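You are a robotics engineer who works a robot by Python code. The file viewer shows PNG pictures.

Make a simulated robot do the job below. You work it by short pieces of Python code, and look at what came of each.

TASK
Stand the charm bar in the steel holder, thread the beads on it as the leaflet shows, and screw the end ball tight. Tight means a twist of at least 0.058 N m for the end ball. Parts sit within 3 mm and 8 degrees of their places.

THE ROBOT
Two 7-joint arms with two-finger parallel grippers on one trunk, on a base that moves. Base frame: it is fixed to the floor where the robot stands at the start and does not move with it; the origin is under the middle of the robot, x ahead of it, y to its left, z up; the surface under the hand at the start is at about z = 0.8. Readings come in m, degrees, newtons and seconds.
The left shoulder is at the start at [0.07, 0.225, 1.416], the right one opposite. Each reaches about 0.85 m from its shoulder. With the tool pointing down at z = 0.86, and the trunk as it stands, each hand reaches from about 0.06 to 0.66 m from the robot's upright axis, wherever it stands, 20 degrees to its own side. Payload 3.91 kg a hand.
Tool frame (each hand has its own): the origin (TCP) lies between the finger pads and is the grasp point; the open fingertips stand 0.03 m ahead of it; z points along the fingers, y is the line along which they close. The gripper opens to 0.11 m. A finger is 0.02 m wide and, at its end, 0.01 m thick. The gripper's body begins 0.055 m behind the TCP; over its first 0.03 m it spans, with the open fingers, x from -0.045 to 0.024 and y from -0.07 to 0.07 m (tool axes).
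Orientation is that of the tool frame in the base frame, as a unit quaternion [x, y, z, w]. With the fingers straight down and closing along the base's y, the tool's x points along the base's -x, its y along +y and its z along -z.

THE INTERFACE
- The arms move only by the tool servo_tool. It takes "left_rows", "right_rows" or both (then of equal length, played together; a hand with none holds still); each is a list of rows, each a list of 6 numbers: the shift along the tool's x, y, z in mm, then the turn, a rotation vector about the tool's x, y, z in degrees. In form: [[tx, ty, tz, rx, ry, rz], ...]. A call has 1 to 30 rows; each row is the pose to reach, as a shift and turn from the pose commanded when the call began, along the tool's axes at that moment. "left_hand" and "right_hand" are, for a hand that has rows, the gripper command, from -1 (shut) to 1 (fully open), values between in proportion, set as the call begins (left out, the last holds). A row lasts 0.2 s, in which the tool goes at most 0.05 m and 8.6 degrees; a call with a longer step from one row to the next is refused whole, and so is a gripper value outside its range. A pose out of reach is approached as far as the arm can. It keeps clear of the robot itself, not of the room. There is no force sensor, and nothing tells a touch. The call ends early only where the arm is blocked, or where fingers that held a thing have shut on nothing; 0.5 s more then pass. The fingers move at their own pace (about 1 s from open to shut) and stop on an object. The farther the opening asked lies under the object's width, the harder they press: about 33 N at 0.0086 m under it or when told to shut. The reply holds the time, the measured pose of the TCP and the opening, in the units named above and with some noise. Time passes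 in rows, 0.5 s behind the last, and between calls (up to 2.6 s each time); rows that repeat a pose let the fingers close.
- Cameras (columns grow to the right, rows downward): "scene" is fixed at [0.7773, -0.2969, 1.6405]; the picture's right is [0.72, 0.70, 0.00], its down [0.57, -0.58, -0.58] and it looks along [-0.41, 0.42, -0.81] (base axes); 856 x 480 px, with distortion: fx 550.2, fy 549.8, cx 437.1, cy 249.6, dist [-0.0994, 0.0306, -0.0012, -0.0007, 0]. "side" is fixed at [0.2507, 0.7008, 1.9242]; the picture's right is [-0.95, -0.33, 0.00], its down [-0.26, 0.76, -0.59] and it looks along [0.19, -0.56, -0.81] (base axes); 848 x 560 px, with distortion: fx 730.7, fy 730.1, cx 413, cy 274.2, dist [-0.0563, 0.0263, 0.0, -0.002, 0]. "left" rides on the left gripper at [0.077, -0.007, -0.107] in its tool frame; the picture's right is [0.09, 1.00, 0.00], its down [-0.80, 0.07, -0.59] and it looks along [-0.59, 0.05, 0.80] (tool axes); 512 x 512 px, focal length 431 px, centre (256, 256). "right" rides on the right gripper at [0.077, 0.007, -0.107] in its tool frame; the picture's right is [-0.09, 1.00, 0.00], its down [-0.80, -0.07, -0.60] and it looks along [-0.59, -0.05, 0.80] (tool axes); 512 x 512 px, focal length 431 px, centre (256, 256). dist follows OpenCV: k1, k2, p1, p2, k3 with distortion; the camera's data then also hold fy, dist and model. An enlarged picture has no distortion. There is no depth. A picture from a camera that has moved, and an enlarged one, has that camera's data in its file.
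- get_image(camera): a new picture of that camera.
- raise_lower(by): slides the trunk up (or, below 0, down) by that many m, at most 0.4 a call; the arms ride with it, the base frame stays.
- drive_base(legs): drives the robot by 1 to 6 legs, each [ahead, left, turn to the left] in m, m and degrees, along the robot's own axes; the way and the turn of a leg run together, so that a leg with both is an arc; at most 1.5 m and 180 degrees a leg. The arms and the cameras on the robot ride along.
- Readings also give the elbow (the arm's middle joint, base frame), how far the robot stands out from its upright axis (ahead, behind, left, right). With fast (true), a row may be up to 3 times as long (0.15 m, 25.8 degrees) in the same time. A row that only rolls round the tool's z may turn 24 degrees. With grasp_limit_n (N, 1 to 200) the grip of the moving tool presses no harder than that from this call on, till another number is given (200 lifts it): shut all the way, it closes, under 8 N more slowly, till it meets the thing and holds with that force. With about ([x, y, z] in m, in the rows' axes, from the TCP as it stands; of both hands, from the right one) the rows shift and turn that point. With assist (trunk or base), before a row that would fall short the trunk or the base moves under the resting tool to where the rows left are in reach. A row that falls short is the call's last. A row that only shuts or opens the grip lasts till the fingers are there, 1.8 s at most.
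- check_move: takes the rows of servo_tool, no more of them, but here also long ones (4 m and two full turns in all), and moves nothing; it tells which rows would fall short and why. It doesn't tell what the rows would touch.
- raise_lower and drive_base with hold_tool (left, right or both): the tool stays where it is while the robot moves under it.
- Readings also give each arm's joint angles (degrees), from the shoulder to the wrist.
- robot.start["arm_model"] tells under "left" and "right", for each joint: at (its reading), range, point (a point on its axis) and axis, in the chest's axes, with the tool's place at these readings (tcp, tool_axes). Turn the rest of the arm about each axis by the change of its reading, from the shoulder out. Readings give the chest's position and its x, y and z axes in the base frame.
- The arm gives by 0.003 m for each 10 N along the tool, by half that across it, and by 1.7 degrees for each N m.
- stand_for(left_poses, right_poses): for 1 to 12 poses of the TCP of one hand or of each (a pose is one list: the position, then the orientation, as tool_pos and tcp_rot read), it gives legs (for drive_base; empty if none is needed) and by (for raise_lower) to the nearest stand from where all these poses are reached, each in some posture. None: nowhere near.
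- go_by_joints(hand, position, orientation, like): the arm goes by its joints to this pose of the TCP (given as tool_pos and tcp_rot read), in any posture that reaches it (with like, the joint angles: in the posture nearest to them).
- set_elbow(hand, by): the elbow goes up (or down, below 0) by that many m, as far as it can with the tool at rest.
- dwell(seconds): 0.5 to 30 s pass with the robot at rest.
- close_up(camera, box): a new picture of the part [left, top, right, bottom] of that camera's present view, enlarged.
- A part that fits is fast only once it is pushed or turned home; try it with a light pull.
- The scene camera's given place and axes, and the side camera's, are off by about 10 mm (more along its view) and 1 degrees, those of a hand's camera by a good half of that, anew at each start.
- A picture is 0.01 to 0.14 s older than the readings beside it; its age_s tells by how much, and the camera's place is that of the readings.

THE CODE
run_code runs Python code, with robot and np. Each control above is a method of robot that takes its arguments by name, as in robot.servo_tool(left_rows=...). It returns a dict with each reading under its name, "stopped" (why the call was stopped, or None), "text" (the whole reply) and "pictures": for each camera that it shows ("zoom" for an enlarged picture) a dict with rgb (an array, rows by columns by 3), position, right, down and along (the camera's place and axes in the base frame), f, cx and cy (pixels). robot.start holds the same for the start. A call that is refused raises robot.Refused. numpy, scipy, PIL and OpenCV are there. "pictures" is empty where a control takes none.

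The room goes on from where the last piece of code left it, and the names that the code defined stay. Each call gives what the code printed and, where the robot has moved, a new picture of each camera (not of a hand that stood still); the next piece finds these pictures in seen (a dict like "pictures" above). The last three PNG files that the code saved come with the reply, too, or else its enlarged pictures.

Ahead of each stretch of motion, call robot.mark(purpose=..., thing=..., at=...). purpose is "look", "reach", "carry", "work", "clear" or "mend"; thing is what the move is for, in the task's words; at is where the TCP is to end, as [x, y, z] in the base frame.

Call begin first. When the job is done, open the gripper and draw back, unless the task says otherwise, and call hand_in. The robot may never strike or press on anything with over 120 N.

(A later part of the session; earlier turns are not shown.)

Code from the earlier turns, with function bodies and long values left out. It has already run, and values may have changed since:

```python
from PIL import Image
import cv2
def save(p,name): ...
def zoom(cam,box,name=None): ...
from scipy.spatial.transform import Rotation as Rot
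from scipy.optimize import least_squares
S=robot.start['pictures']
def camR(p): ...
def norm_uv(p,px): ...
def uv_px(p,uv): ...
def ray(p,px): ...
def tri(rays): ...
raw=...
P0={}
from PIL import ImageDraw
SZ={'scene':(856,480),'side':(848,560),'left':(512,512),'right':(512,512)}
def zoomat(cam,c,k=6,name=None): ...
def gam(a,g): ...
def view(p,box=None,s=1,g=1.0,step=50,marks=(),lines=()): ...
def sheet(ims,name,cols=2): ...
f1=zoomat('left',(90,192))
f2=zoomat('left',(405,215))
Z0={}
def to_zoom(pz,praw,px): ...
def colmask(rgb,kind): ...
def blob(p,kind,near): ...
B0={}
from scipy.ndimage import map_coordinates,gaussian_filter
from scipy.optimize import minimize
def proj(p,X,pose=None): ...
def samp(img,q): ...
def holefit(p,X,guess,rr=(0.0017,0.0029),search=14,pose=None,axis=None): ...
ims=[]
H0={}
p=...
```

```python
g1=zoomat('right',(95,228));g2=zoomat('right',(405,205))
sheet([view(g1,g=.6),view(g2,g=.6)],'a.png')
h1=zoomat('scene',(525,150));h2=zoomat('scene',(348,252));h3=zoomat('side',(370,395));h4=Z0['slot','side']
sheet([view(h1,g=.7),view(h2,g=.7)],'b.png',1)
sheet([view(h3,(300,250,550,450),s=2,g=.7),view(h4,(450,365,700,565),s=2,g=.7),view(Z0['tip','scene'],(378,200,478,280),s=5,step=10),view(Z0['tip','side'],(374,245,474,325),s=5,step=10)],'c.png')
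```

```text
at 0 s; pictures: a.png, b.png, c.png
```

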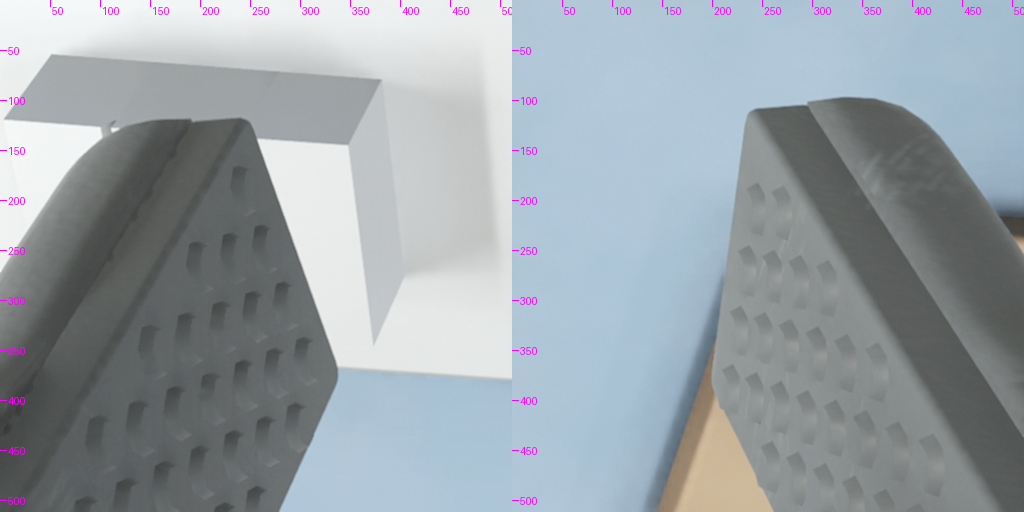

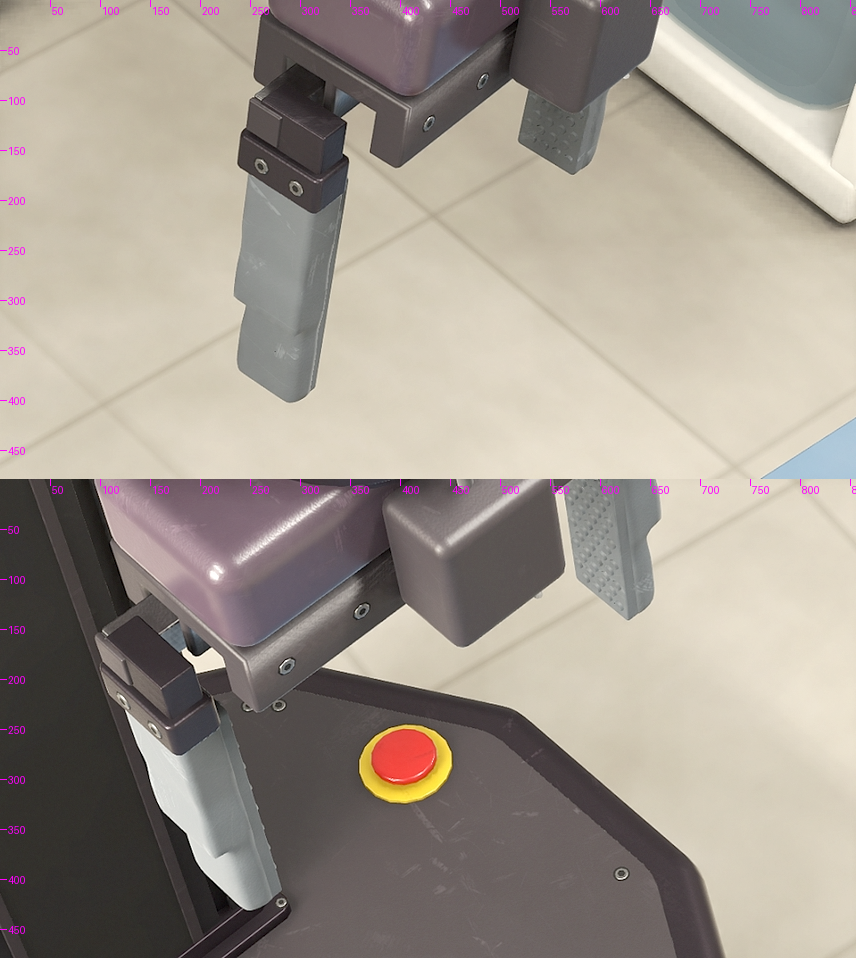

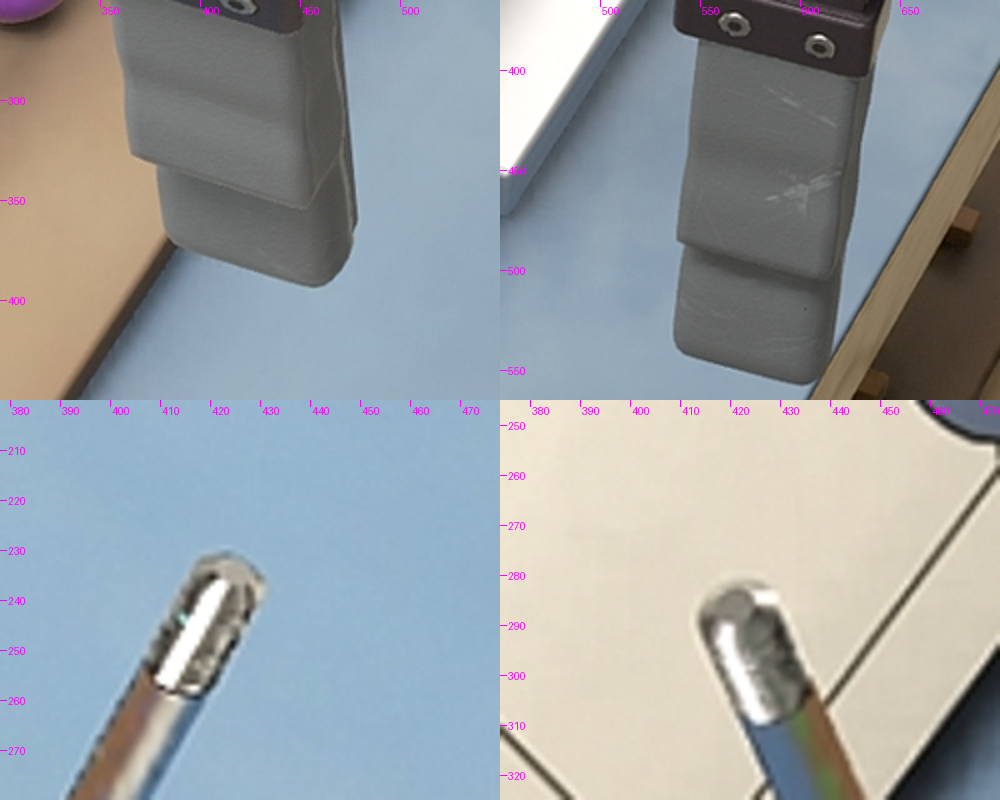

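```python
def rv(v): return Rot.from_rotvec(v).as_matrix()
MS={'left':[],'right':[]}
def addmount(hand,rd,p):
    Rt=Rot.from_quat(rd[hand+'_tcp_rot']).as_matrix();t=np.array(rd[hand+'_tool_pos'])
    MS[hand].append((Rt.T@camR(p),Rt.T@(p['position']-t)))
def mount(hand):
    return Rot.from_matrix(np.array([m[0] for m in MS[hand]])).mean().as_matrix(),np.mean([m[1] for m in MS[hand]],0)
for h in MS: addmount(h,robot.start,S[h]); print(mount(h))
print(robot.start['left_tcp_rot'],robot.start['left_tool_pos'])
V={'scene':('scene',S['scene']),'side':('side',S['side']),'L0':('left',S['left']),'R0':('right',S['right'])}
OBS=[]  # view, feature, uv, sigma
def ob(v,k,p,px,s=1.0): OBS.append((v,k,norm_uv(p,px),s/p['f']))
vn={'scene':'scene','side':'side','left':'L0','right':'R0'}
for (k,c),px in H0.items(): ob(vn[c],k,Z0[k,c],px,1.0 if k.startswith('gold') else .4)
def obs_panel(v,p,org,s,off,d,sig=1.0):
    for k,px in d.items(): ob(v,k,p,(np.array(px)+.5-off)/s+org,sig)
obs_panel('scene',Z0['collar','scene'],(328,140),2.5,(0,0),dict(w_nr=(84,257),w_nl=(273,124),w_fl=(404,243),w_fr=(217,381),wb_nr=(46,336)),.7)
obs_panel('side',Z0['collar','side'],(324,190),2.5,(512,0),dict(w_fr=(790,78),w_nr=(948,168),w_nl=(764,421),w_fl=(602,329),wb_nr=(977,237),wb_nl=(794,487)),.7)
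obs_panel('L0',Z0['collar','left'],(120,100),1.8,(0,512),dict(w_nr=(125,677),w_nl=(451,748),w_fl=(377,904),w_fr=(58,836),wb_nr=(116,561),wb_nl=(431,631)),.8)
obs_panel('scene',Z0['slot','scene'],(0,0),1,(0,0),dict(h_nr=(321,238),h_nl=(466,143),h_fl=(528,239),h_fr=(380,336),hb_fl=(535.5,261),p_nr=(229,256),p_nl=(513,74),p_fl=(641,267),p_fr=(350,463)),1.5)
obs_panel('side',Z0['slot','side'],(0,0),1,(0,0),dict(h_fl=(348,312),h_nl=(438,349),h_nr=(499,258),hb_fl=(347,346),hb_nl=(436,382),hb_nr=(496,291),p_fr=(391,194),p_fl=(266,374),p_nl=(455,453)),1.5)
obs_panel('R0',Z0['slot','right'],(0,0),1,(0,0),dict(h_nr=(119,236),h_nl=(329,252),h_fl=(344,374),hb_nr=(149,198),hb_nl=(348,213),hb_fl=(363,331),p_nr=(31,115),p_nl=(443,148),p_fl=(460,397)),1.5)
ob('scene','tip',Z0['tip','scene'],(424.5,234),1);ob('side','tip',Z0['tip','side'],(420.7,286),1)
# finger corners: ('F',view,sx,y)
def obF(v,hv,p,px,sx,y,s=2.0): ob(v,('F',hv,sx,y),p,px,s)
obF('L0','L0',f1,(284.5,103),1,-.055);obF('L0','L0',f1,(326,386),-1,-.055);obF('L0','L0',f2,(252,117.5),1,.055);obF('L0','L0',f2,(166,381),-1,.055)
obF('R0','R0',g1,(249,117.5),1,-.055);obF('R0','R0',g1,(340,377),-1,-.055);obF('R0','R0',g2,(235,109),1,.055);obF('R0','R0',g2,(199,388),-1,.055)
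obF('scene','L0',h1,(518,142),1,.055,1.5);obF('scene','L0',h1,(573,176),-1,.055,1.5);obF('scene','R0',h2,(576,98),1,.055,1.5);obF('scene','R0',h2,(629,141),-1,.055,1.5)
CON=[('z',['w_nr','w_nl','w_fl','w_fr']),('z',['h_nr','h_nl','h_fl','h_fr']),('z',['goldA','goldB']),('z',['greenA','greenB']),('z',['blueA','blueB'])]
SOL={}
def BA(verbose=True,sp=0.0003,sr=np.radians(0.07)):
    names=sorted({o[1] for o in OBS if isinstance(o[1],str)})
    hv=[v for v in V if V[v][0] in MS]; M={h:mount(h) for h in MS}
    base={v:(camR(p),np.array(p['position'])) for v,(c,p) in V.items()}
    keys=[('c',c,6) for c in ['scene','side','left','right']]+[('v',v,6) for v in hv]+[('p',n,3) for n in names]+[('f','f',3)]
    x0=[];idx={}
    for t,n,m in keys:
        idx[t,n]=slice(len(x0),len(x0)+m)
        if (t,n) in SOL: x0+=list(SOL[t,n])
        elif t=='p':
            rs=[(base[o[0]][1],(lambda d:d/np.linalg.norm(d))(base[o[0]][0]@np.r_[o[2],1])) for o in OBS if o[1]==n]
            x0+=list(tri(rs)[0] if len(rs)>1 else rs[0][0]+rs[0][1]*(0.83-rs[0][0][2])/rs[0][1][2])
        else: x0+=[0]*m
    def poses(x):
        C={};T={}
        for v,(c,p) in V.items():
            R,t=base[v];d=x[idx['c',c]]
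            if c in MS:
                Rm,tm=M[c];Rt=R@Rm.T;tt=t-Rt@tm;e=x[idx['v',v]]
                Rt=rv(e[3:])@Rt;tt=tt+e[:3];T[v]=(Rt,tt);R=Rt@Rm;t=tt+Rt@tm
            C[v]=(R@rv(d[3:]),t+R@d[:3])
        return C,T
    def res(x):
        C,T=poses(x);r=[];f=x[idx['f','f']]
        for v,k,uv,s in OBS:
            if isinstance(k,str): X=x[idx['p',k]]
            else: X=T[k[1]][1]+T[k[1]][0]@[k[2]*(0.01+f[0]),k[3]+np.sign(k[3])*f[1],0.03+f[2]]
            c=(X-C[v][1])@C[v][0];r+=list((c[:2]/c[2]-uv)/s)
        for c in ['scene','side','left','right']:
            k=1 if c[0]=='s' else .55; r+=list(x[idx['c',c]]/np.r_[.007,.007,.014,[np.radians(.7)]*3]/k)
        for v in hv: r+=list(x[idx['v',v]]/np.r_[[sp]*3,[sr]*3])
        r+=list(f/[.0005,.0003,.0003])
        for t,ns in CON:
            z=np.array([x[idx['p',n]][2] for n in ns]);r+=list((z-z.mean())/.0001)
        return np.array(r)
    o=least_squares(res,np.array(x0,float),x_scale=1e-3,loss='soft_l1',f_scale=2.5)
    cov=np.linalg.pinv(o.jac.T@o.jac);sd=np.sqrt(np.diag(cov))
    for k,s in idx.items(): SOL[k]=o.x[s]
    global CP,TP,PT
    CP,TP=poses(o.x);PT={n:o.x[idx['p',n]] for n in names}
    r=o.fun[:2*len(OBS)].reshape(-1,2);print('rms',r.std(),[(OBS[i][:2],r[i].round(1)) for i in range(len(OBS)) if abs(r[i]).max()>2.5])
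    if verbose:
        for k,s in idx.items():
            if verbose is True or k[0] in verbose or k[1] in verbose: print(k,(o.x[s]*1000).round(2),(sd[s]*1000).round(2))
BA()
```

```text
(array([[ 0.0878, -0.8016, -0.5914],
       [ 0.9961,  0.0712,  0.0514],
       [ 0.0009, -0.5936,  0.8048]]), array([ 0.0775, -0.0052, -0.1071]))
(array([[-0.0866, -0.8001, -0.5936],
       [ 0.9962, -0.0703, -0.0507],
       [-0.0012, -0.5957,  0.8032]]), array([ 0.0758,  0.0077, -0.1061]))
[-0.001, 1.0, 0.0, -0.001] [0.4459, 0.2513, 1.0601]
rms 0.3149565489144651 []
('c', 'scene') [  3.15  -3.65 -10.28  -6.92   4.7    1.94] [1.72 1.94 1.61 2.27 2.   1.39]
('c', 'side') [-1.95 -1.52  1.27  1.01  2.2   1.91] [2.61 2.83 2.3  2.21 2.11 1.78]
('c', 'left') [ 2.33  0.27 -3.17 -4.02 -8.05 -2.78] [0.42 0.44 0.47 2.5  2.28 0.95]
('c', 'right') [ 0.4  -4.96 -5.6  -0.77  9.41  2.4 ] [0.41 0.48 0.49 2.74 2.21 1.05]
('v', 'L0') [-0.12 -0.07  0.08 -0.39 -0.03 -0.26] [0.29 0.3  0.29 1.16 1.2  1.07]
('v', 'R0') [ 0.11  0.06 -0.09  0.51 -0.25 -0.18] [0.29 0.3  0.29 1.2  1.2  1.11]
('p', 'blueA') [680.54 286.3  822.47] [0.76 0.72 0.92]
('p', 'blueB') [622.92 209.3  822.59] [0.64 0.57 0.89]
('p', 'goldA') [544.88 327.07 815.42] [0.63 0.69 0.9 ]
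('p', 'goldB') [631.15  82.2  815.41] [0.69 0.55 0.9 ]
('p', 'greenA') [593.58 329.75 818.56] [0.66 0.71 0.87]
('p', 'greenB') [633.8  149.86 818.57] [0.67 0.55 0.88]
('p', 'h_fl') [ 485.83 -181.82  829.29] [0.65 0.66 0.86]
('p', 'h_fr') [ 477.78 -225.76  829.29] [0.74 0.8  0.87]
('p', 'h_nl') [ 453.64 -176.15  829.29] [0.62 0.65 0.86]
('p', 'h_nr') [ 445.84 -220.18  829.28] [0.63 0.73 0.86]
('p', 'hb_fl') [ 485.55 -181.85  811.62] [0.67 0.68 0.99]
('p', 'hb_nl') [ 453.27 -176.06  812.65] [0.85 0.92 1.54]
('p', 'hb_nr') [ 445.73 -219.86  812.25] [0.93 1.2  1.8 ]
('p', 'p_fl') [ 507.16 -163.08  811.02] [0.68 0.66 0.99]
('p', 'p_fr') [ 491.31 -250.72  810.61] [0.75 0.82 1.17]
('p', 'p_nl') [ 439.87 -151.24  810.86] [0.62 0.63 0.99]
('p', 'p_nr') [ 424.29 -239.07  810.77] [0.67 0.79 1.06]
('p', 'purple') [540.08 189.03 822.8 ] [0.56 0.47 0.8 ]
('p', 'red') [588.28 168.56 828.74] [0.6  0.5  0.82]
('p', 'tip') [670.65 321.07 947.9 ] [0.66 0.75 0.87]
('p', 'w_fl') [684.1  335.72 825.28] [0.78 0.8  0.93]
('p', 'w_fr') [678.24 302.69 825.23] [0.76 0.74 0.93]
('p', 'w_nl') [662.89 339.51 825.26] [0.75 0.79 0.93]
('p', 'w_nr') [656.99 306.58 825.24] [0.72 0.73 0.93]
('p', 'wb_nl') [662.85 339.47 807.53] [0.79 0.81 0.98]
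('p', 'wb_nr') [657.16 306.62 807.14] [0.76 0.75 0.96]
('p', 'white') [537.38 120.7  822.85] [0.56 0.44 0.79]
('p', 'yellow') [584.7  128.23 828.64] [0.59 0.48 0.82]
('f', 'f') [-0.34  0.43  0.  ] [0.05 0.14 0.3 ]
at 0 s; pictures: none, as the robot has not moved
```

```python
def rayv(v,p,px):
    R,t=CP[v];d=R@np.r_[norm_uv(p,px),1];return t,d/np.linalg.norm(d)
def onz(v,p,px,z): o,d=rayv(v,p,px);return o+d*(z-o[2])/d[2]
def rectify(v,p,c,z,half=0.02,n=400,yaw=0):
    g=(np.arange(n)+.5)/n*2*half-half;a,b=np.meshgrid(g,g)  # right = +y, down = +x
    X=np.stack([b,a,0*a],-1)@rv([0,0,np.radians(yaw)]).T+[c[0],c[1],z]
    q=proj(p,X.reshape(-1,3),CP[v]).reshape(n,n,2)-.5
    return dict(rgb=cv2.remap(np.asarray(p['rgb']).astype(np.uint8),q[...,0].astype('f'),q[...,1].astype('f'),cv2.INTER_CUBIC))
pb=zoom('scene',[450,210,680,390])
ZB=0.8072
pegs=[onz('scene',pb,px,ZB+0.003) for px in [(205,274),(265,235),(257,335),(377,255),(430,312),(433,215),(379,160),(433,126),(487,179)]]
print(np.array(pegs))
print('board',[onz('scene',pb,px,ZB) for px in [(138,257),(475,40),(660,207),(309,461)]])
print('table edge',[onz('scene',S['scene'],px,0.801) for px in [(150,468),(400,307),(660,141),(850,290)]])
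print('leaflet bottom',tri([rayv('scene',S['scene'],(648,309)),rayv('side',S['side'],(226,407))]),'top',tri([rayv('scene',S['scene'],(792,293)),rayv('side',S['side'],(106,287))]))
print('leaflet other',onz('scene',S['scene'],(460,459),0.803),onz('side',S['side'],(270,114),1.07))
cc=np.mean([PT[k] for k in ['w_nr','w_nl','w_fl','w_fr']],0);print(cc,np.mean([PT[k] for k in ['h_nr','h_nl','h_fl','h_fr']],0))
ims=[view(rectify(vn[c],Z0['collar',c],cc,0.828,yaw=-10.15),marks=[(200,200)]) for c in ['scene','side','left']]
ims+=[view(Z0['ball',c],(SZ[c][0]/2-100,SZ[c][1]/2-100,SZ[c][0]/2+100,SZ[c][1]/2+100),s=2,step=20) for c in ['scene','side','left']]
sheet(ims,'a.png',3)
def circ(c,r,z=0,n=60): a=np.linspace(0,2*np.pi,n);return np.array(c)+np.c_[r*np.cos(a),r*np.sin(a),z+0*a]
BD=dict(gold=(0.009,0.0065,0.006),green=(0.012,0.011,0.009),blue=(0.016,0.009,0.0054),white=(0.016,0.009,0.0054),red=(0.022,0.0075,0.0056))
ims=[]
for k in ['goldA','greenA','blueB','white','red']:
    h,r,rt=BD[k.rstrip('AB')];c=PT[k]+[0,0,0.001];p=Z0[k,'left']
    L=[proj(p,circ(c,rr,z),CP['L0']) for rr,z in [(rt,0),(r,-h/2),(0.0034,0)]]
    ims.append(view(p,(156,130,356,330),s=2,lines=L,step=0))
sheet(ims,'b.png',3)
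```

```text
[[0.5215 0.0873 0.8102]
 [0.5309 0.1381 0.8102]
 [0.5753 0.0772 0.8102]
 [0.5949 0.1788 0.8102]
 [0.6459 0.1689 0.8102]
 [0.6033 0.2305 0.8102]
 [0.5493 0.2407 0.8102]
 [0.5593 0.2908 0.8102]
 [0.613  0.2805 0.8102]]
board [array([0.4796, 0.0669, 0.8072]), array([0.5346, 0.3786, 0.8072]), array([0.7114, 0.3469, 0.8072]), array([0.6527, 0.0355, 0.8072])]
table edge [array([ 0.3356, -0.4609,  0.801 ]), array([0.4042, 0.002 , 0.801 ]), array([0.5165, 0.7028, 0.801 ]), array([0.9923, 0.6149, 0.801 ])]
leaflet bottom (array([0.7236, 0.2946, 0.8144]), array([3.4232, 3.4232])) top (array([0.8693, 0.2716, 1.0641]), array([0.6346, 0.6346]))
leaflet other [ 0.6595 -0.1178  0.803 ] [ 0.7993 -0.135   1.07  ]
[0.6706 0.3211 0.8252] [ 0.4658 -0.201   0.8293]
at 0 s; pictures: a.png, b.png
```

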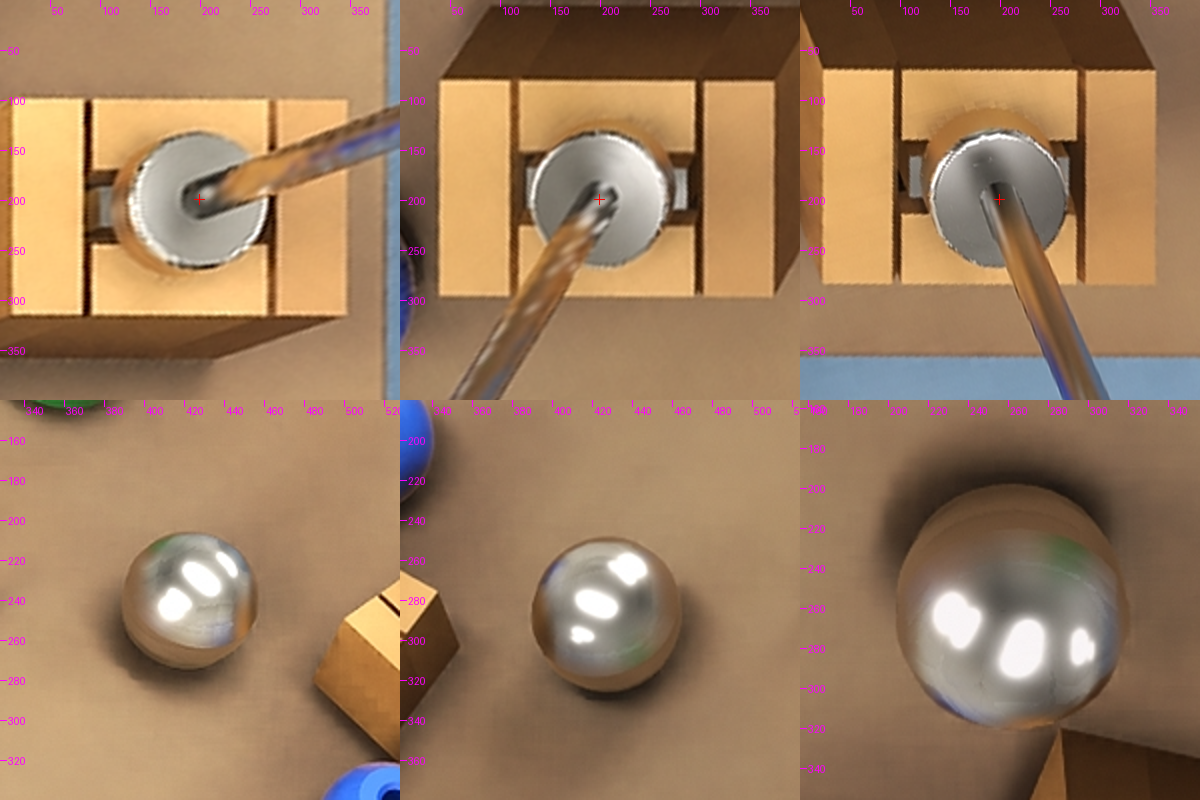

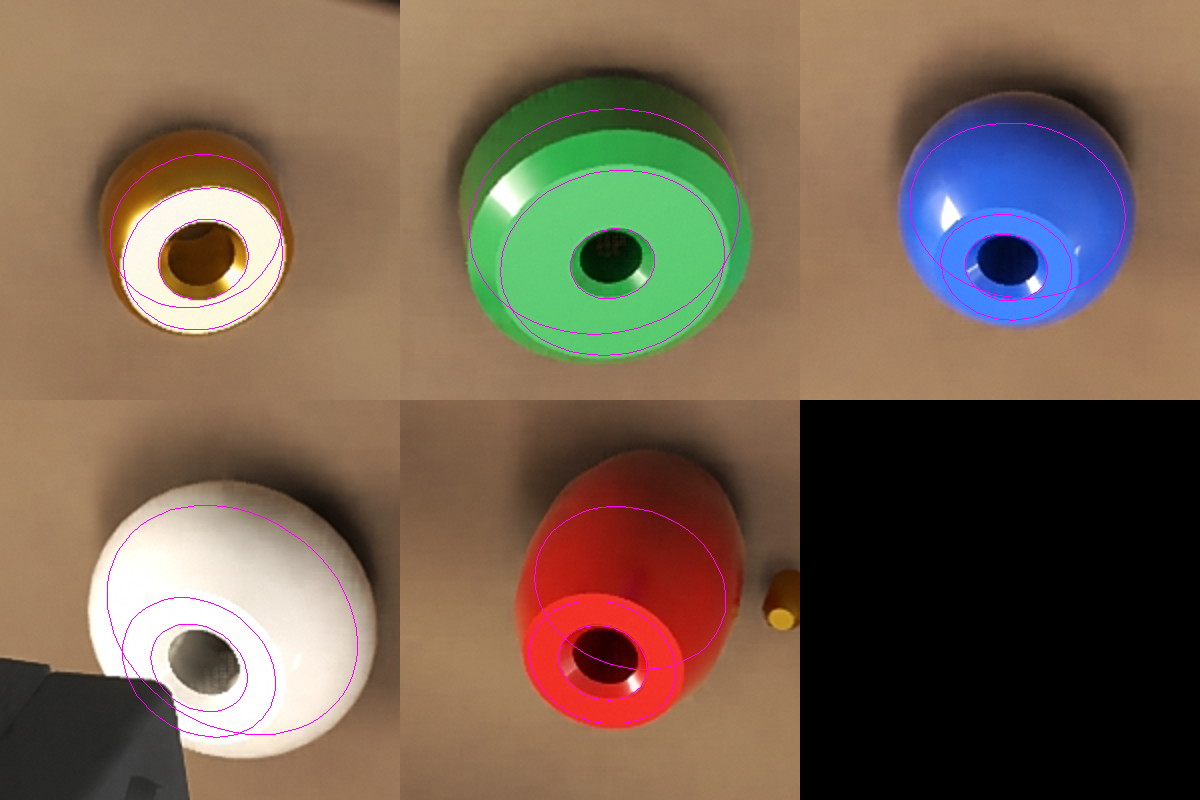

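```python
for c,px in dict(scene=(423,240),side=(427.5,287),left=(262.5,259)).items(): ob(vn[c],'ball',Z0['ball',c],px,1)
BA(verbose=['ball'])
AM=robot.start['arm_model']
def fk(hand,q,full=False):
    m=AM[hand];R=np.eye(3);t=np.zeros(3);pts=[]
    for i in range(7):
        a=np.array(m['axis'][i]);a/=np.linalg.norm(a);p=np.array(m['point'][i]);pts.append(R@p+t)
        Ri=rv(a*np.radians(q[i]-m['at'][i]));t=t+R@(p-Ri@p);R=R@Ri
    out=(R@np.array(m['tool_axes']).T,R@np.array(m['tcp'])+t)
    return out+(np.array(pts),) if full else out
RD=np.diag([-1.,1,-1])
def Rz(d): return rv([0,0,np.radians(d)])
def down(yaw): return Rz(yaw)@RD
def pose7(p,R): return [float(x) for x in list(p)+list(Rot.from_matrix(R).as_quat())]
HC=np.mean([PT[k] for k in ['h_nr','h_nl','h_fl','h_fr']],0)
poses=[pose7([*PT[k][:2],z],down(-10)) for k,z in [('tip',0.94),('tip',1.0),('blueA',0.84),('greenA',0.84),('ball',0.84),('goldB',0.84),('white',0.84)]]+[pose7([*HC[:2],z],down(-10)) for z in [0.9,1.01]]
print(robot.stand_for(left_poses=poses)['text'])
def ik(hand,p,R,q0,w=1.0):
    rg=np.array(AM[hand]['range']);mid=rg.mean(1);hw=(rg[:,1]-rg[:,0])/2
    def f(q):
        Rq,t=fk(hand,q);return np.r_[(t-p)*1000,Rot.from_matrix(Rq@R.T).as_rotvec()*300,w*((q-mid)/hw)**2*[1,1,1,1,1,1,0.2]]
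    o=least_squares(f,np.clip(q0,rg[:,0]+.1,rg[:,1]-.1),bounds=(rg[:,0],rg[:,1]));return o.x,np.linalg.norm(o.fun[:6])
for st in [(0.10,-0.05,-10,-0.08),(0.12,-0.10,-10,-0.05),(0.12,-0.10,0,-0.08),(0.15,-0.1,-10,0),(0.10,-0.15,-10,-0.1)]:
    print(st);q=np.array(robot.start['left_joint angles'])
    for k,P in [('bar',[*PT['tip'][:2],0.95]),('hold_hi',[*HC[:2],1.0]),('hold_lo',[*HC[:2],0.92]),('white',[*PT['white'][:2],0.84]),('blueA',[*PT['blueA'][:2],0.84])]:
        pc=Rz(-st[2])@(np.array(P)-[st[0],st[1],0])-[0.004,0.002,1.4157+st[3]]
        q,e=ik('left',pc,Rz(-st[2])@down(-10),q);print('  ',k,q.round(0),round(e,1),fk('left',q,True)[2][3])
```

```text
rms 0.3168051518475121 []
('p', 'ball') [636.58 299.13 816.67] [0.73 0.71 0.95]
legs: [[0.075, 0.0, 0.0], [0.0, 0.0, -15.0]]
by: -0.3
(0.1, -0.05, -10, -0.08)
   bar [  81.   61. -102.   70.  -71.    3.   99.] 0.0 [ 0.2237  0.4774 -0.0272]
   hold_hi [ 81.  -1. -94.  83. -84.  -7. 172.] 16.5 [ 0.361   0.1976 -0.048 ]
   hold_lo [  76.   -3. -103.   79.  -75.  -11.  172.] 0.0 [ 0.3537  0.1869 -0.0766]
   white [ 58.  52. -93.  95. -63. -22. 129.] 0.0 [ 0.2367  0.4459 -0.1066]
   blueA [ 62.  48. -90.  52. -62.  -2.  94.] 0.0 [ 0.2562  0.4334 -0.0986]
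(0.12, -0.1, -10, -0.05)
   bar [ 71.  66. -94.  66. -68.   1.  91.] 0.0 [ 0.2003  0.4881 -0.0452]
   hold_hi [ 73.   9. -93.  94. -84. -15. 172.] 21.6 [ 0.352   0.2516 -0.0857]
   hold_lo [  70.    6. -103.   88.  -74.  -19.  172.] 0.0 [ 0.3467  0.2344 -0.105 ]
   white [ 43.  58. -81.  95. -59. -25. 117.] 0.0 [ 0.1875  0.4676 -0.1251]
   blueA [ 55.  50. -84.  47. -59.  -1.  85.] 0.0 [ 0.2375  0.4408 -0.1155]
(0.12, -0.1, 0, -0.08)
   bar [  85.   49. -108.   59.  -69.    8.   93.] 0.0 [ 0.2768  0.4356 -0.0248]
   hold_hi [ 82.  -4. -96.  89. -84.  -8. 172.] 9.4 [ 0.3598  0.182  -0.0444]
   hold_lo [  80.   -7. -109.   84.  -71.   -8.  172.] 0.0 [ 0.3549  0.1662 -0.057 ]
   white [ 62.  46. -97.  92. -63. -20. 122.] 0.0 [ 0.2594  0.4266 -0.1061]
   blueA [ 67.  35. -97.  39. -63.   3.  86.] 0.0 [ 0.3012  0.3792 -0.1019]
(0.15, -0.1, -10, 0)
   bar [ 58.  67. -85.  68. -63.  -2.  90.] 0.0 [ 0.182   0.4913 -0.0701]
   hold_hi [ 62.   8. -92.  93. -84. -27. 172.] 15.3 [ 0.3312  0.2466 -0.1379]
   hold_lo [  66.    3. -109.   85.  -68.  -22.  172.] 0.0 [ 0.3367  0.2217 -0.1288]
   white [ 28.  55. -70.  90. -53. -31. 108.] 0.0 [ 0.159   0.4581 -0.1622]
   blueA [ 45.  48. -76.  45. -55.  -5.  81.] 0.0 [ 0.2204  0.4345 -0.1469]
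(0.1, -0.15, -10, -0.1)
   bar [  83.   64. -102.   56.  -73.    8.   83.] 0.0 [ 0.2111  0.4854 -0.0216]
   hold_hi [ 83.  20. -94. 105. -84.  -6. 172.] 25.1 [ 0.3522  0.3065 -0.0344]
   hold_lo [ 72.  17. -96. 100. -82. -19. 172.] 0.0 [ 0.3432  0.2932 -0.0906]
   white [ 51.  67. -83.  98. -62. -18. 116.] 0.0 [ 0.1725  0.4917 -0.0824]
   blueA [ 66.  52. -95.  41. -62.   8.  82.] 0.0 [ 0.2481  0.4468 -0.0833]
at 0 s; pictures: scene, side
```

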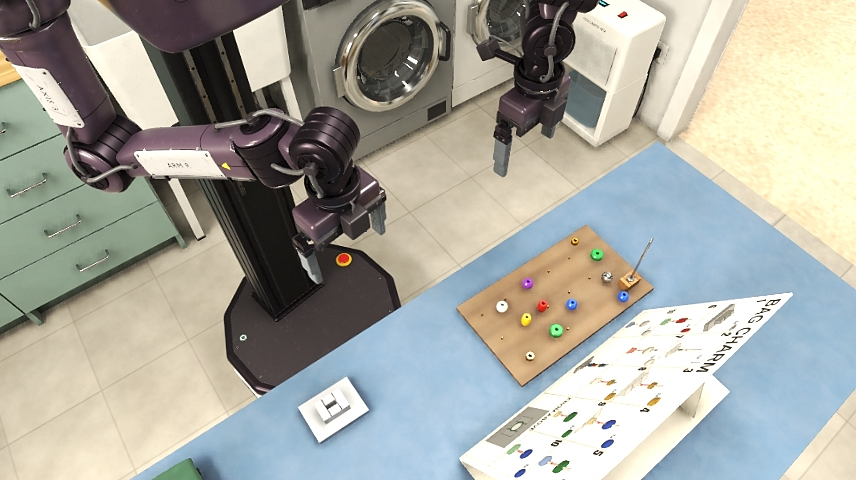

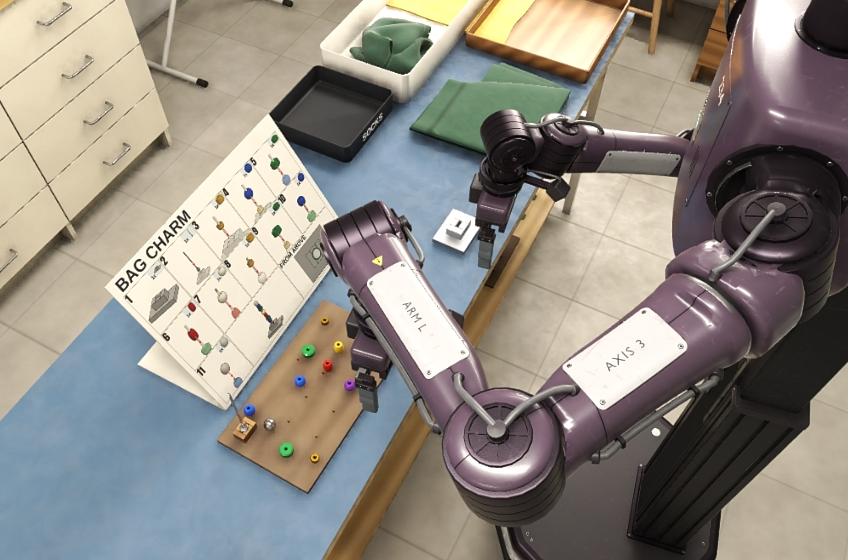

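```python
from scipy.spatial.transform import Slerp
def rel(p0,R0,p,R): return [float(x) for x in np.r_[R0.T@(np.array(p)-p0)*1000,np.degrees(Rot.from_matrix(R0.T@R).as_rotvec())]]
def rdpose(r,h): return np.array(r[h+'_tool_pos']),Rot.from_quat(r[h+'_tcp_rot']).as_matrix()
st=(0.152,-0.094,-10)
def tob(p,R): return Rz(-st[2])@(np.array(p)-[st[0],st[1],0]),Rz(-st[2])@R
U=Rz(-10.15)@[1,0,0];Vv=Rz(-10.15)@[0,1,0]
pr,Rr=rdpose(robot.start,'right');pl,Rl=rdpose(robot.start,'left')
for yaw,tilt,d,z in [(80,35,0.19,0.99),(80,45,0.19,0.98),(65,40,0.19,0.98),(70,50,0.19,0.98)]:
    Rp=down(yaw)@rv([0,-np.radians(tilt),0]);pp=np.r_[HC[:2],z]-d*(Rz(yaw)@[1,0,0])
    a,b=tob(pp,Rp);q,e=ik('right',a-[0.004,0.002,1.4157],b,np.array(robot.start['right_joint angles']))
    print(yaw,tilt,pp,Rp[:,2],pp+Rp@[0.077,0,-0.107],q.round(0),round(e,2),fk('right',q,True)[2][3])
    print(robot.check_move(right_rows=[rel(pr,Rr,a,b)])['text'])
rows=[rel(pl,Rl,*tob(P,down(-100))) for P in [[*PT['tip'][:2],1.0],[*PT['tip'][:2],0.94],[*PT['blueA'][:2],0.84],[*PT['greenA'][:2],0.84],[*PT['white'][:2],0.84]]]
print(robot.check_move(left_rows=rows)['text'])
print([onz('scene',S['scene'],px,0.2) for px in [(399,300),(380,262),(240,375)]])
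```

```text
80 35 [ 0.4328 -0.3881  0.99  ] [ 0.0996  0.5649 -0.8192] [ 0.4112 -0.5107  1.0335] [ 25.  79. -61. 112. -47.  10.  23.] 0.0 [ 0.1067 -0.5174 -0.0646]
right hand would fall short: row 1 (row 1: the arm would meet the robot's body; short by 0.176 m and 87.0 degrees; another posture of the arm reaches the last pose; with assist the robot looks for a place from which the rows are in reach)
80 45 [ 0.4328 -0.3881  0.98  ] [ 0.1228  0.6964 -0.7071] [ 0.4102 -0.5162  1.0012] [ 21.  77. -61. 105. -42.  22.  18.] 0.0 [ 0.1047 -0.5157 -0.0729]
right hand would fall short: row 1 (row 1: the arm would meet the robot's body; short by 0.178 m and 90.0 degrees; another posture of the arm reaches the last pose; with assist the robot looks for a place from which the rows are in reach)
65 40 [ 0.3855 -0.3732  0.98  ] [ 0.2717  0.5826 -0.766 ] [ 0.3315 -0.489   1.0125] [  6.  89. -61. 121. -19.   8.  31.] 0.0 [ 0.078  -0.5261 -0.0236]
right hand would fall short: row 1 (row 1: the arm would meet the robot's body; short by 0.177 m and 72.0 degrees; another posture of the arm reaches the last pose; with assist the robot looks for a place from which the rows are in reach)
70 50 [ 0.4008 -0.3795  0.98  ] [ 0.262   0.7198 -0.6428] [ 0.3558 -0.5031  0.9898] [  7.  85. -59. 112. -21.  24.  25.] 0.0 [ 0.0809 -0.5239 -0.0425]
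right hand would fall short: row 1 (row 1: the arm would meet the robot's body; short by 0.171 m and 78.0 degrees; another posture of the arm reaches the last pose; with assist the robot looks for a place from which the rows are in reach)
every row is in reach
[array([0.1175, 0.228 , 0.2   ]), array([-0.0268,  0.282 ,  0.2   ]), array([-0.0266, -0.2559,  0.2   ])]
at 0 s; pictures: scene, side
```

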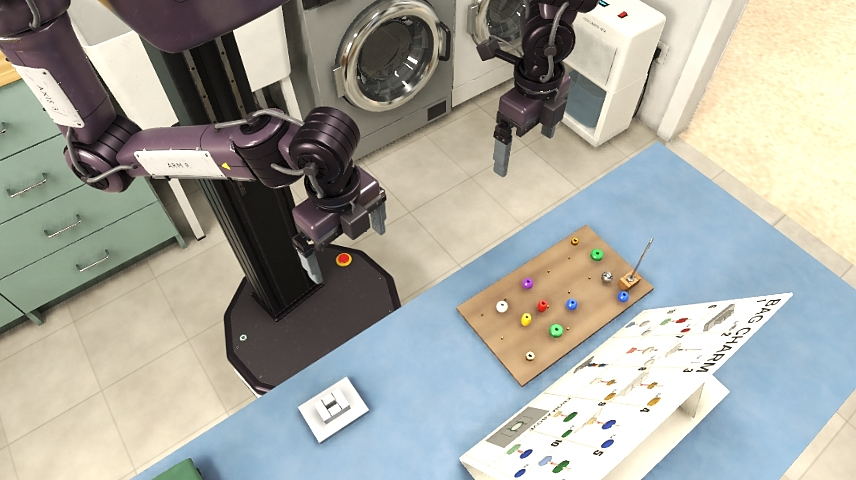

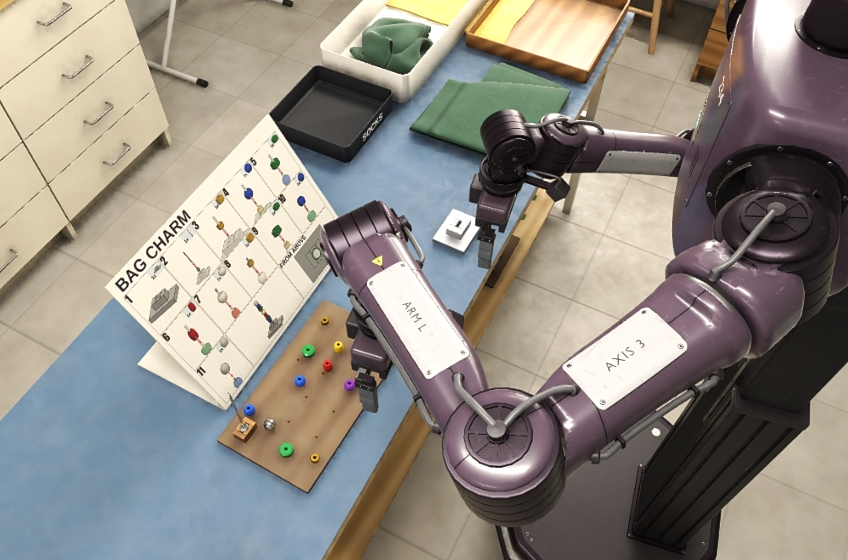

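```python
def parkpath(p0,R0,pp,yaw0,yaw,tilt,n=14,bulge=0.0,e=2):
    out=[]
    for s in np.linspace(0,1,n+1)[1:]:
        a=1-(1-s)**1.5
        out.append((p0+(pp-p0)*a+bulge*np.sin(np.pi*s)*(Rz(yaw0)@[1,0,0]),down(yaw0+(yaw-yaw0)*s)@rv([0,-np.radians(tilt*s**e),0])))
    return out
for yaw,tilt,d,z in [(80,25,0.2,0.99),(80,35,0.2,0.98),(90,30,0.21,0.98),(100,30,0.21,0.98),(90,20,0.19,0.97)]:
    pp=np.r_[HC[:2],z]-d*(Rz(yaw)@[1,0,0]);a,_=tob(pp,RD)
    path=parkpath(pr,Rr,a,0,yaw+10,tilt)
    print(yaw,tilt,robot.check_move(right_rows=[rel(pr,Rr,*w) for w in path])['text'])
```

```text
80 25 right hand would fall short: row 1, 2, 3, 4, 5, 6, 7, 8, 9, 10, 11, 12, 13, 14 (row 1: the arm would meet the robot's body; short by 0.02 m and 6.0 degrees; another posture of the arm reaches the last pose; with assist the robot looks for a place from which the rows are in reach)
80 35 right hand would fall short: row 1, 2, 3, 4, 5, 6, 7, 8, 9, 10, 11, 12, 13, 14 (row 1: the arm would meet the robot's body; short by 0.02 m and 6.0 degrees; another posture of the arm reaches the last pose; with assist the robot looks for a place from which the rows are in reach)
90 30 right hand would fall short: row 1, 2, 3, 4, 5, 6, 7, 8, 9, 10, 11, 12, 13, 14 (row 1: the arm would meet the robot's body; short by 0.02 m and 7.0 degrees; another posture of the arm reaches the last pose; with assist the robot looks for a place from which the rows are in reach)
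100 30 right hand would fall short: row 1, 2, 3, 4, 5, 6, 7, 8, 9, 10, 11, 12, 13, 14 (row 1: the arm would meet the robot's body; short by 0.021 m and 8.0 degrees; another posture of the arm reaches the last pose; with assist the robot looks for a place from which the rows are in reach)
90 20 right hand would fall short: row 1, 2, 3, 4, 5, 6, 7, 8, 9, 10, 11, 12, 13, 14 (row 1: the arm would meet the robot's body; short by 0.019 m and 7.0 degrees; another posture of the arm reaches the last pose; with assist the robot looks for a place from which the rows are in reach)
at 0 s; pictures: scene, side
```

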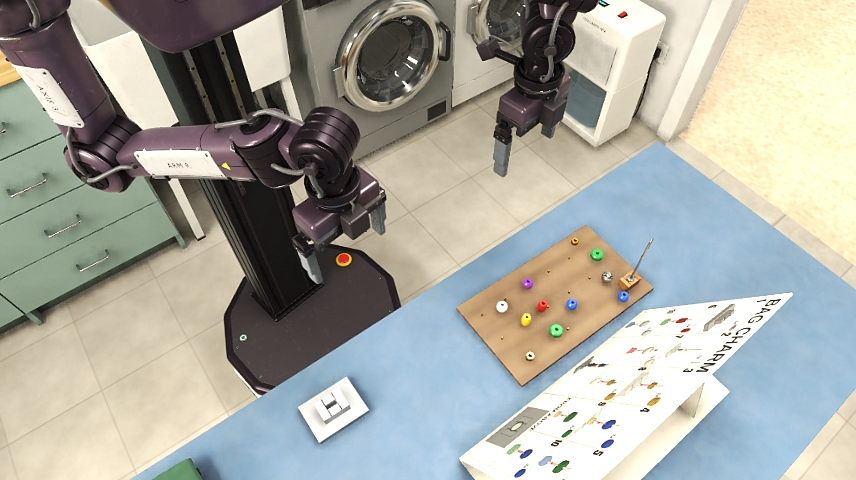

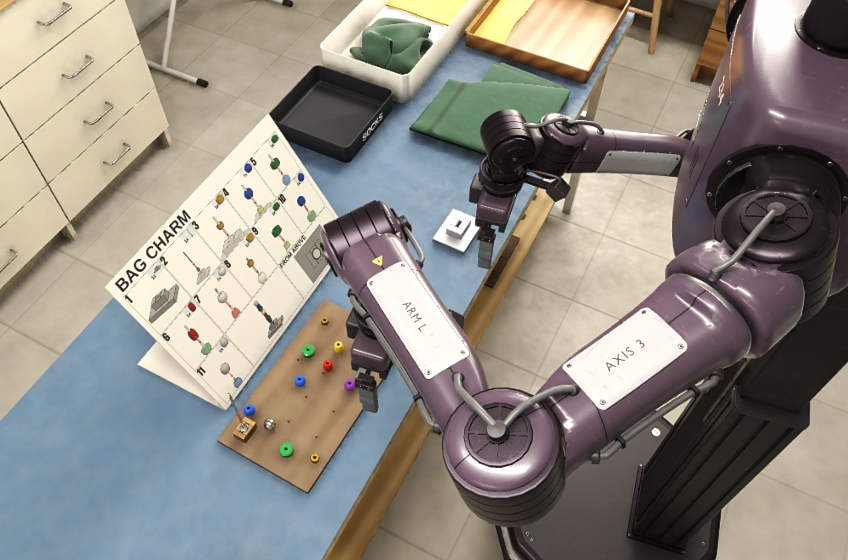

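```python
for dv in [(0,-.02,0),(.02,0,0),(.01,-.02,0),(0,0,.02),(0,0,-.02),(0,-.02,.01),(-.02,0,0)]:
    print(dv,robot.check_move(right_rows=[rel(pr,Rr,pr+dv,Rr)])['text'][:110])
for yaw,tilt,d,z,b in [(80,25,0.2,0.99,0.05),(80,35,0.2,0.98,0.05),(80,35,0.2,0.98,0.09),(90,30,0.21,0.98,0.06)]:
    pp=np.r_[HC[:2],z]-d*(Rz(yaw)@[1,0,0]);a,_=tob(pp,RD)
    path=parkpath(pr,Rr,a,0,yaw+10,tilt,bulge=b)
    print(yaw,tilt,robot.check_move(right_rows=[rel(pr,Rr,*w) for w in path])['text'])
Image.new('RGB',(8,8)).save('n.png')
```

```text
(0, -0.02, 0) every row is in reach
(0.02, 0, 0) every row is in reach
(0.01, -0.02, 0) every row is in reach
(0, 0, 0.02) every row is in reach
(0, 0, -0.02) every row is in reach
(0, -0.02, 0.01) every row is in reach
(-0.02, 0, 0) every row is in reach
80 25 right hand would fall short: row 1, 2, 3, 4, 5, 6, 7, 8, 9, 10, 11, 12, 13, 14 (row 1: the arm would meet the robot's body; short by 0.02 m and 6.0 degrees; another posture of the arm reaches the last pose; with assist the robot looks for a place from which the rows are in reach)
80 35 right hand would fall short: row 1, 2, 3, 4, 5, 6, 7, 8, 9, 10, 11, 12, 13, 14 (row 1: the arm would meet the robot's body; short by 0.021 m and 6.0 degrees; another posture of the arm reaches the last pose; with assist the robot looks for a place from which the rows are in reach)
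80 35 right hand would fall short: row 1, 2, 3, 4, 5, 6, 7, 8, 9, 10, 11, 12, 13, 14 (row 1: the arm would meet the robot's body; short by 0.008 m and 2.0 degrees; another posture of the arm reaches the last pose; with assist the robot looks for a place from which the rows are in reach)
90 30 right hand would fall short: row 1, 2, 3, 4, 5, 6, 7, 8, 9, 10, 11, 12, 13, 14 (row 1: the arm would meet the robot's body; short by 0.008 m and 2.0 degrees; another posture of the arm reaches the last pose; with assist the robot looks for a place from which the rows are in reach)
at 0 s; pictures: scene, side, n.png
```

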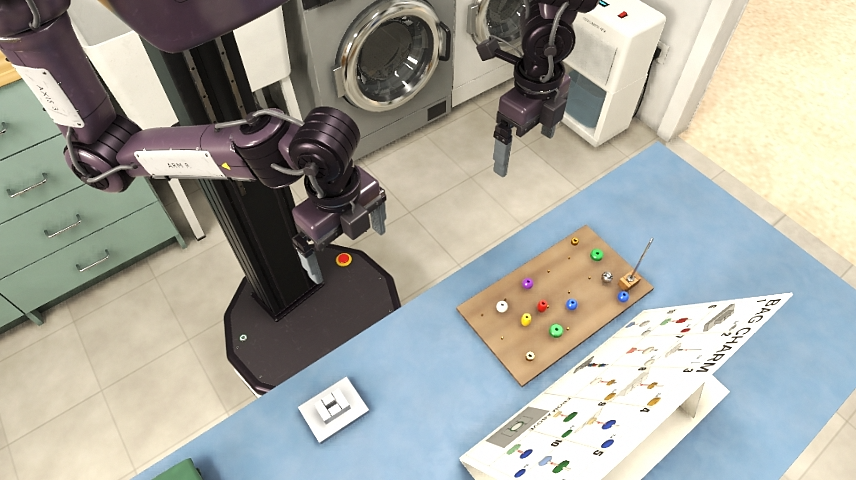

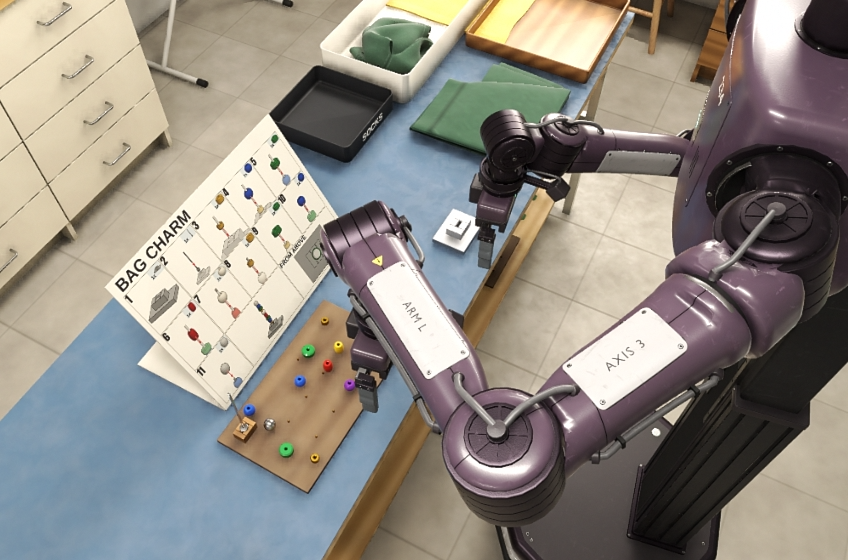

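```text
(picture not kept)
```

```python
def parkpath(p0,R0,pp,yaw0,yaw,tilt,n=16,bulge=0.0,s0=0.2,roll=0):
    out=[]
    for s in np.linspace(0,1,n+1)[1:]:
        a=1-(1-s)**1.5;u=max(0,(s-s0)/(1-s0))
        out.append((p0+(pp-p0)*a+bulge*np.sin(np.pi*s)*(Rz(yaw0)@[1,0,0]),rv(Rz(yaw)@[0,-np.radians(tilt*(s if roll else u)),0])@down(yaw0+(yaw-yaw0)*u)))
    return out
for yaw,tilt,d,z,b,s0,roll in [(80,30,0.2,0.98,0.0,0.25,0),(80,30,0.2,0.98,0.0,0.25,1),(80,30,0.2,0.98,0.04,0.4,1),(80,30,0.2,0.98,0.04,0.0,1)]:
    pp=np.r_[HC[:2],z]-d*(Rz(yaw)@[1,0,0]);a,_=tob(pp,RD)
    path=parkpath(pr,Rr,a,0,yaw+10,tilt,bulge=b,s0=s0,roll=roll)
    print(yaw,tilt,robot.check_move(right_rows=[rel(pr,Rr,*w) for w in path])['text'])
```

```text
80 30 right hand would fall short: row 5, 6, 7, 8, 9, 10, 11, 12, 13, 14, 15, 16 (row 5: the arm would meet the robot's body; short by 0.016 m and 8.0 degrees; another posture of the arm reaches the last pose; with assist the robot looks for a place from which the rows are in reach)
80 30 right hand would fall short: row 3, 4, 5, 6, 7, 8, 9, 10, 11, 12, 13, 14, 15, 16 (row 3: the arm would meet the robot's body; short by 0.017 m and 2.0 degrees; another posture of the arm reaches the last pose; with assist the robot looks for a place from which the rows are in reach)
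80 30 right hand would fall short: row 2, 3, 4, 5, 6, 7, 8, 9, 10, 11, 12, 13, 14, 15, 16 (row 2: the arm would meet the robot's body; short by 0.009 m and 1.0 degrees; another posture of the arm reaches the last pose; with assist the robot looks for a place from which the rows are in reach)
80 30 right hand would fall short: row 1, 2, 3, 4, 5, 6, 7, 8, 9, 10, 11, 12, 13, 14, 15, 16 (row 1: the arm would meet the robot's body; short by 0.018 m and 6.0 degrees; another posture of the arm reaches the last pose; with assist the robot looks for a place from which the rows are in reach)
at 0 s; pictures: scene, side
```

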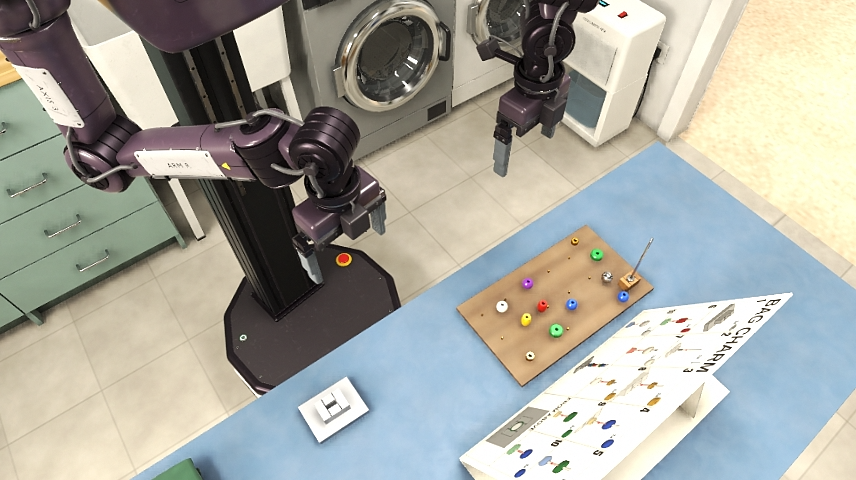

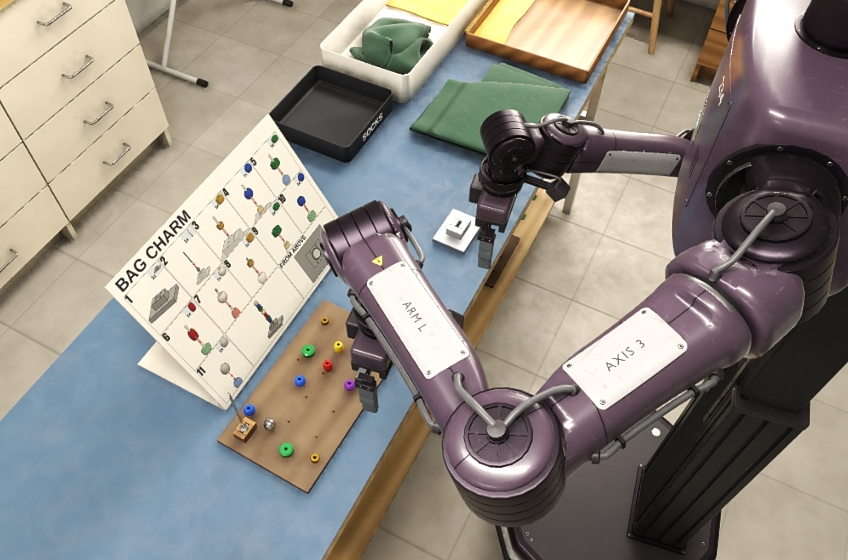

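```python
robot.mark(purpose='reach',thing='charm bar',at=[0.671,0.321,0.945])
r=robot.drive_base(legs=[[0.16,-0.08,-10]]);print(r['text']);last=r
```

```text
t: 2.2
left_tool_pos: [0.6395, 0.0737, 1.0607]
left_tcp_rot: [0.089, 0.996, 0.0, -0.003]
left_opening: 0.11
left_joint angles: [72.4, 54.8, -84.2, 102.9, -83.7, -11.7, 137.0]
left_elbow: [0.4817, 0.3162, 1.3621]
right_tool_pos: [0.5114, -0.2164, 1.0225]
right_tcp_rot: [0.09, 0.996, -0.001, -0.002]
right_opening: 0.1103
right_joint angles: [-4.2, 2.5, -29.2, 113.9, 0.2, -109.0, 29.1]
right_elbow: [0.1775, -0.3311, 1.1182]
trunk travel left (down, up): [-0.911, 0.029]
robot x, y, heading: [0.1554, -0.0965, -10.5]
stands out: [0.519, 0.265, 0.53, 0.297]
chest position: [0.1619, -0.0936, 1.4159]
chest axes: [[0.9839, -0.1784, -0.0046], [0.1784, 0.984, -0.0005], [0.0046, -0.0003, 1.0]]
at 2 s; pictures: scene, right, left, side
```

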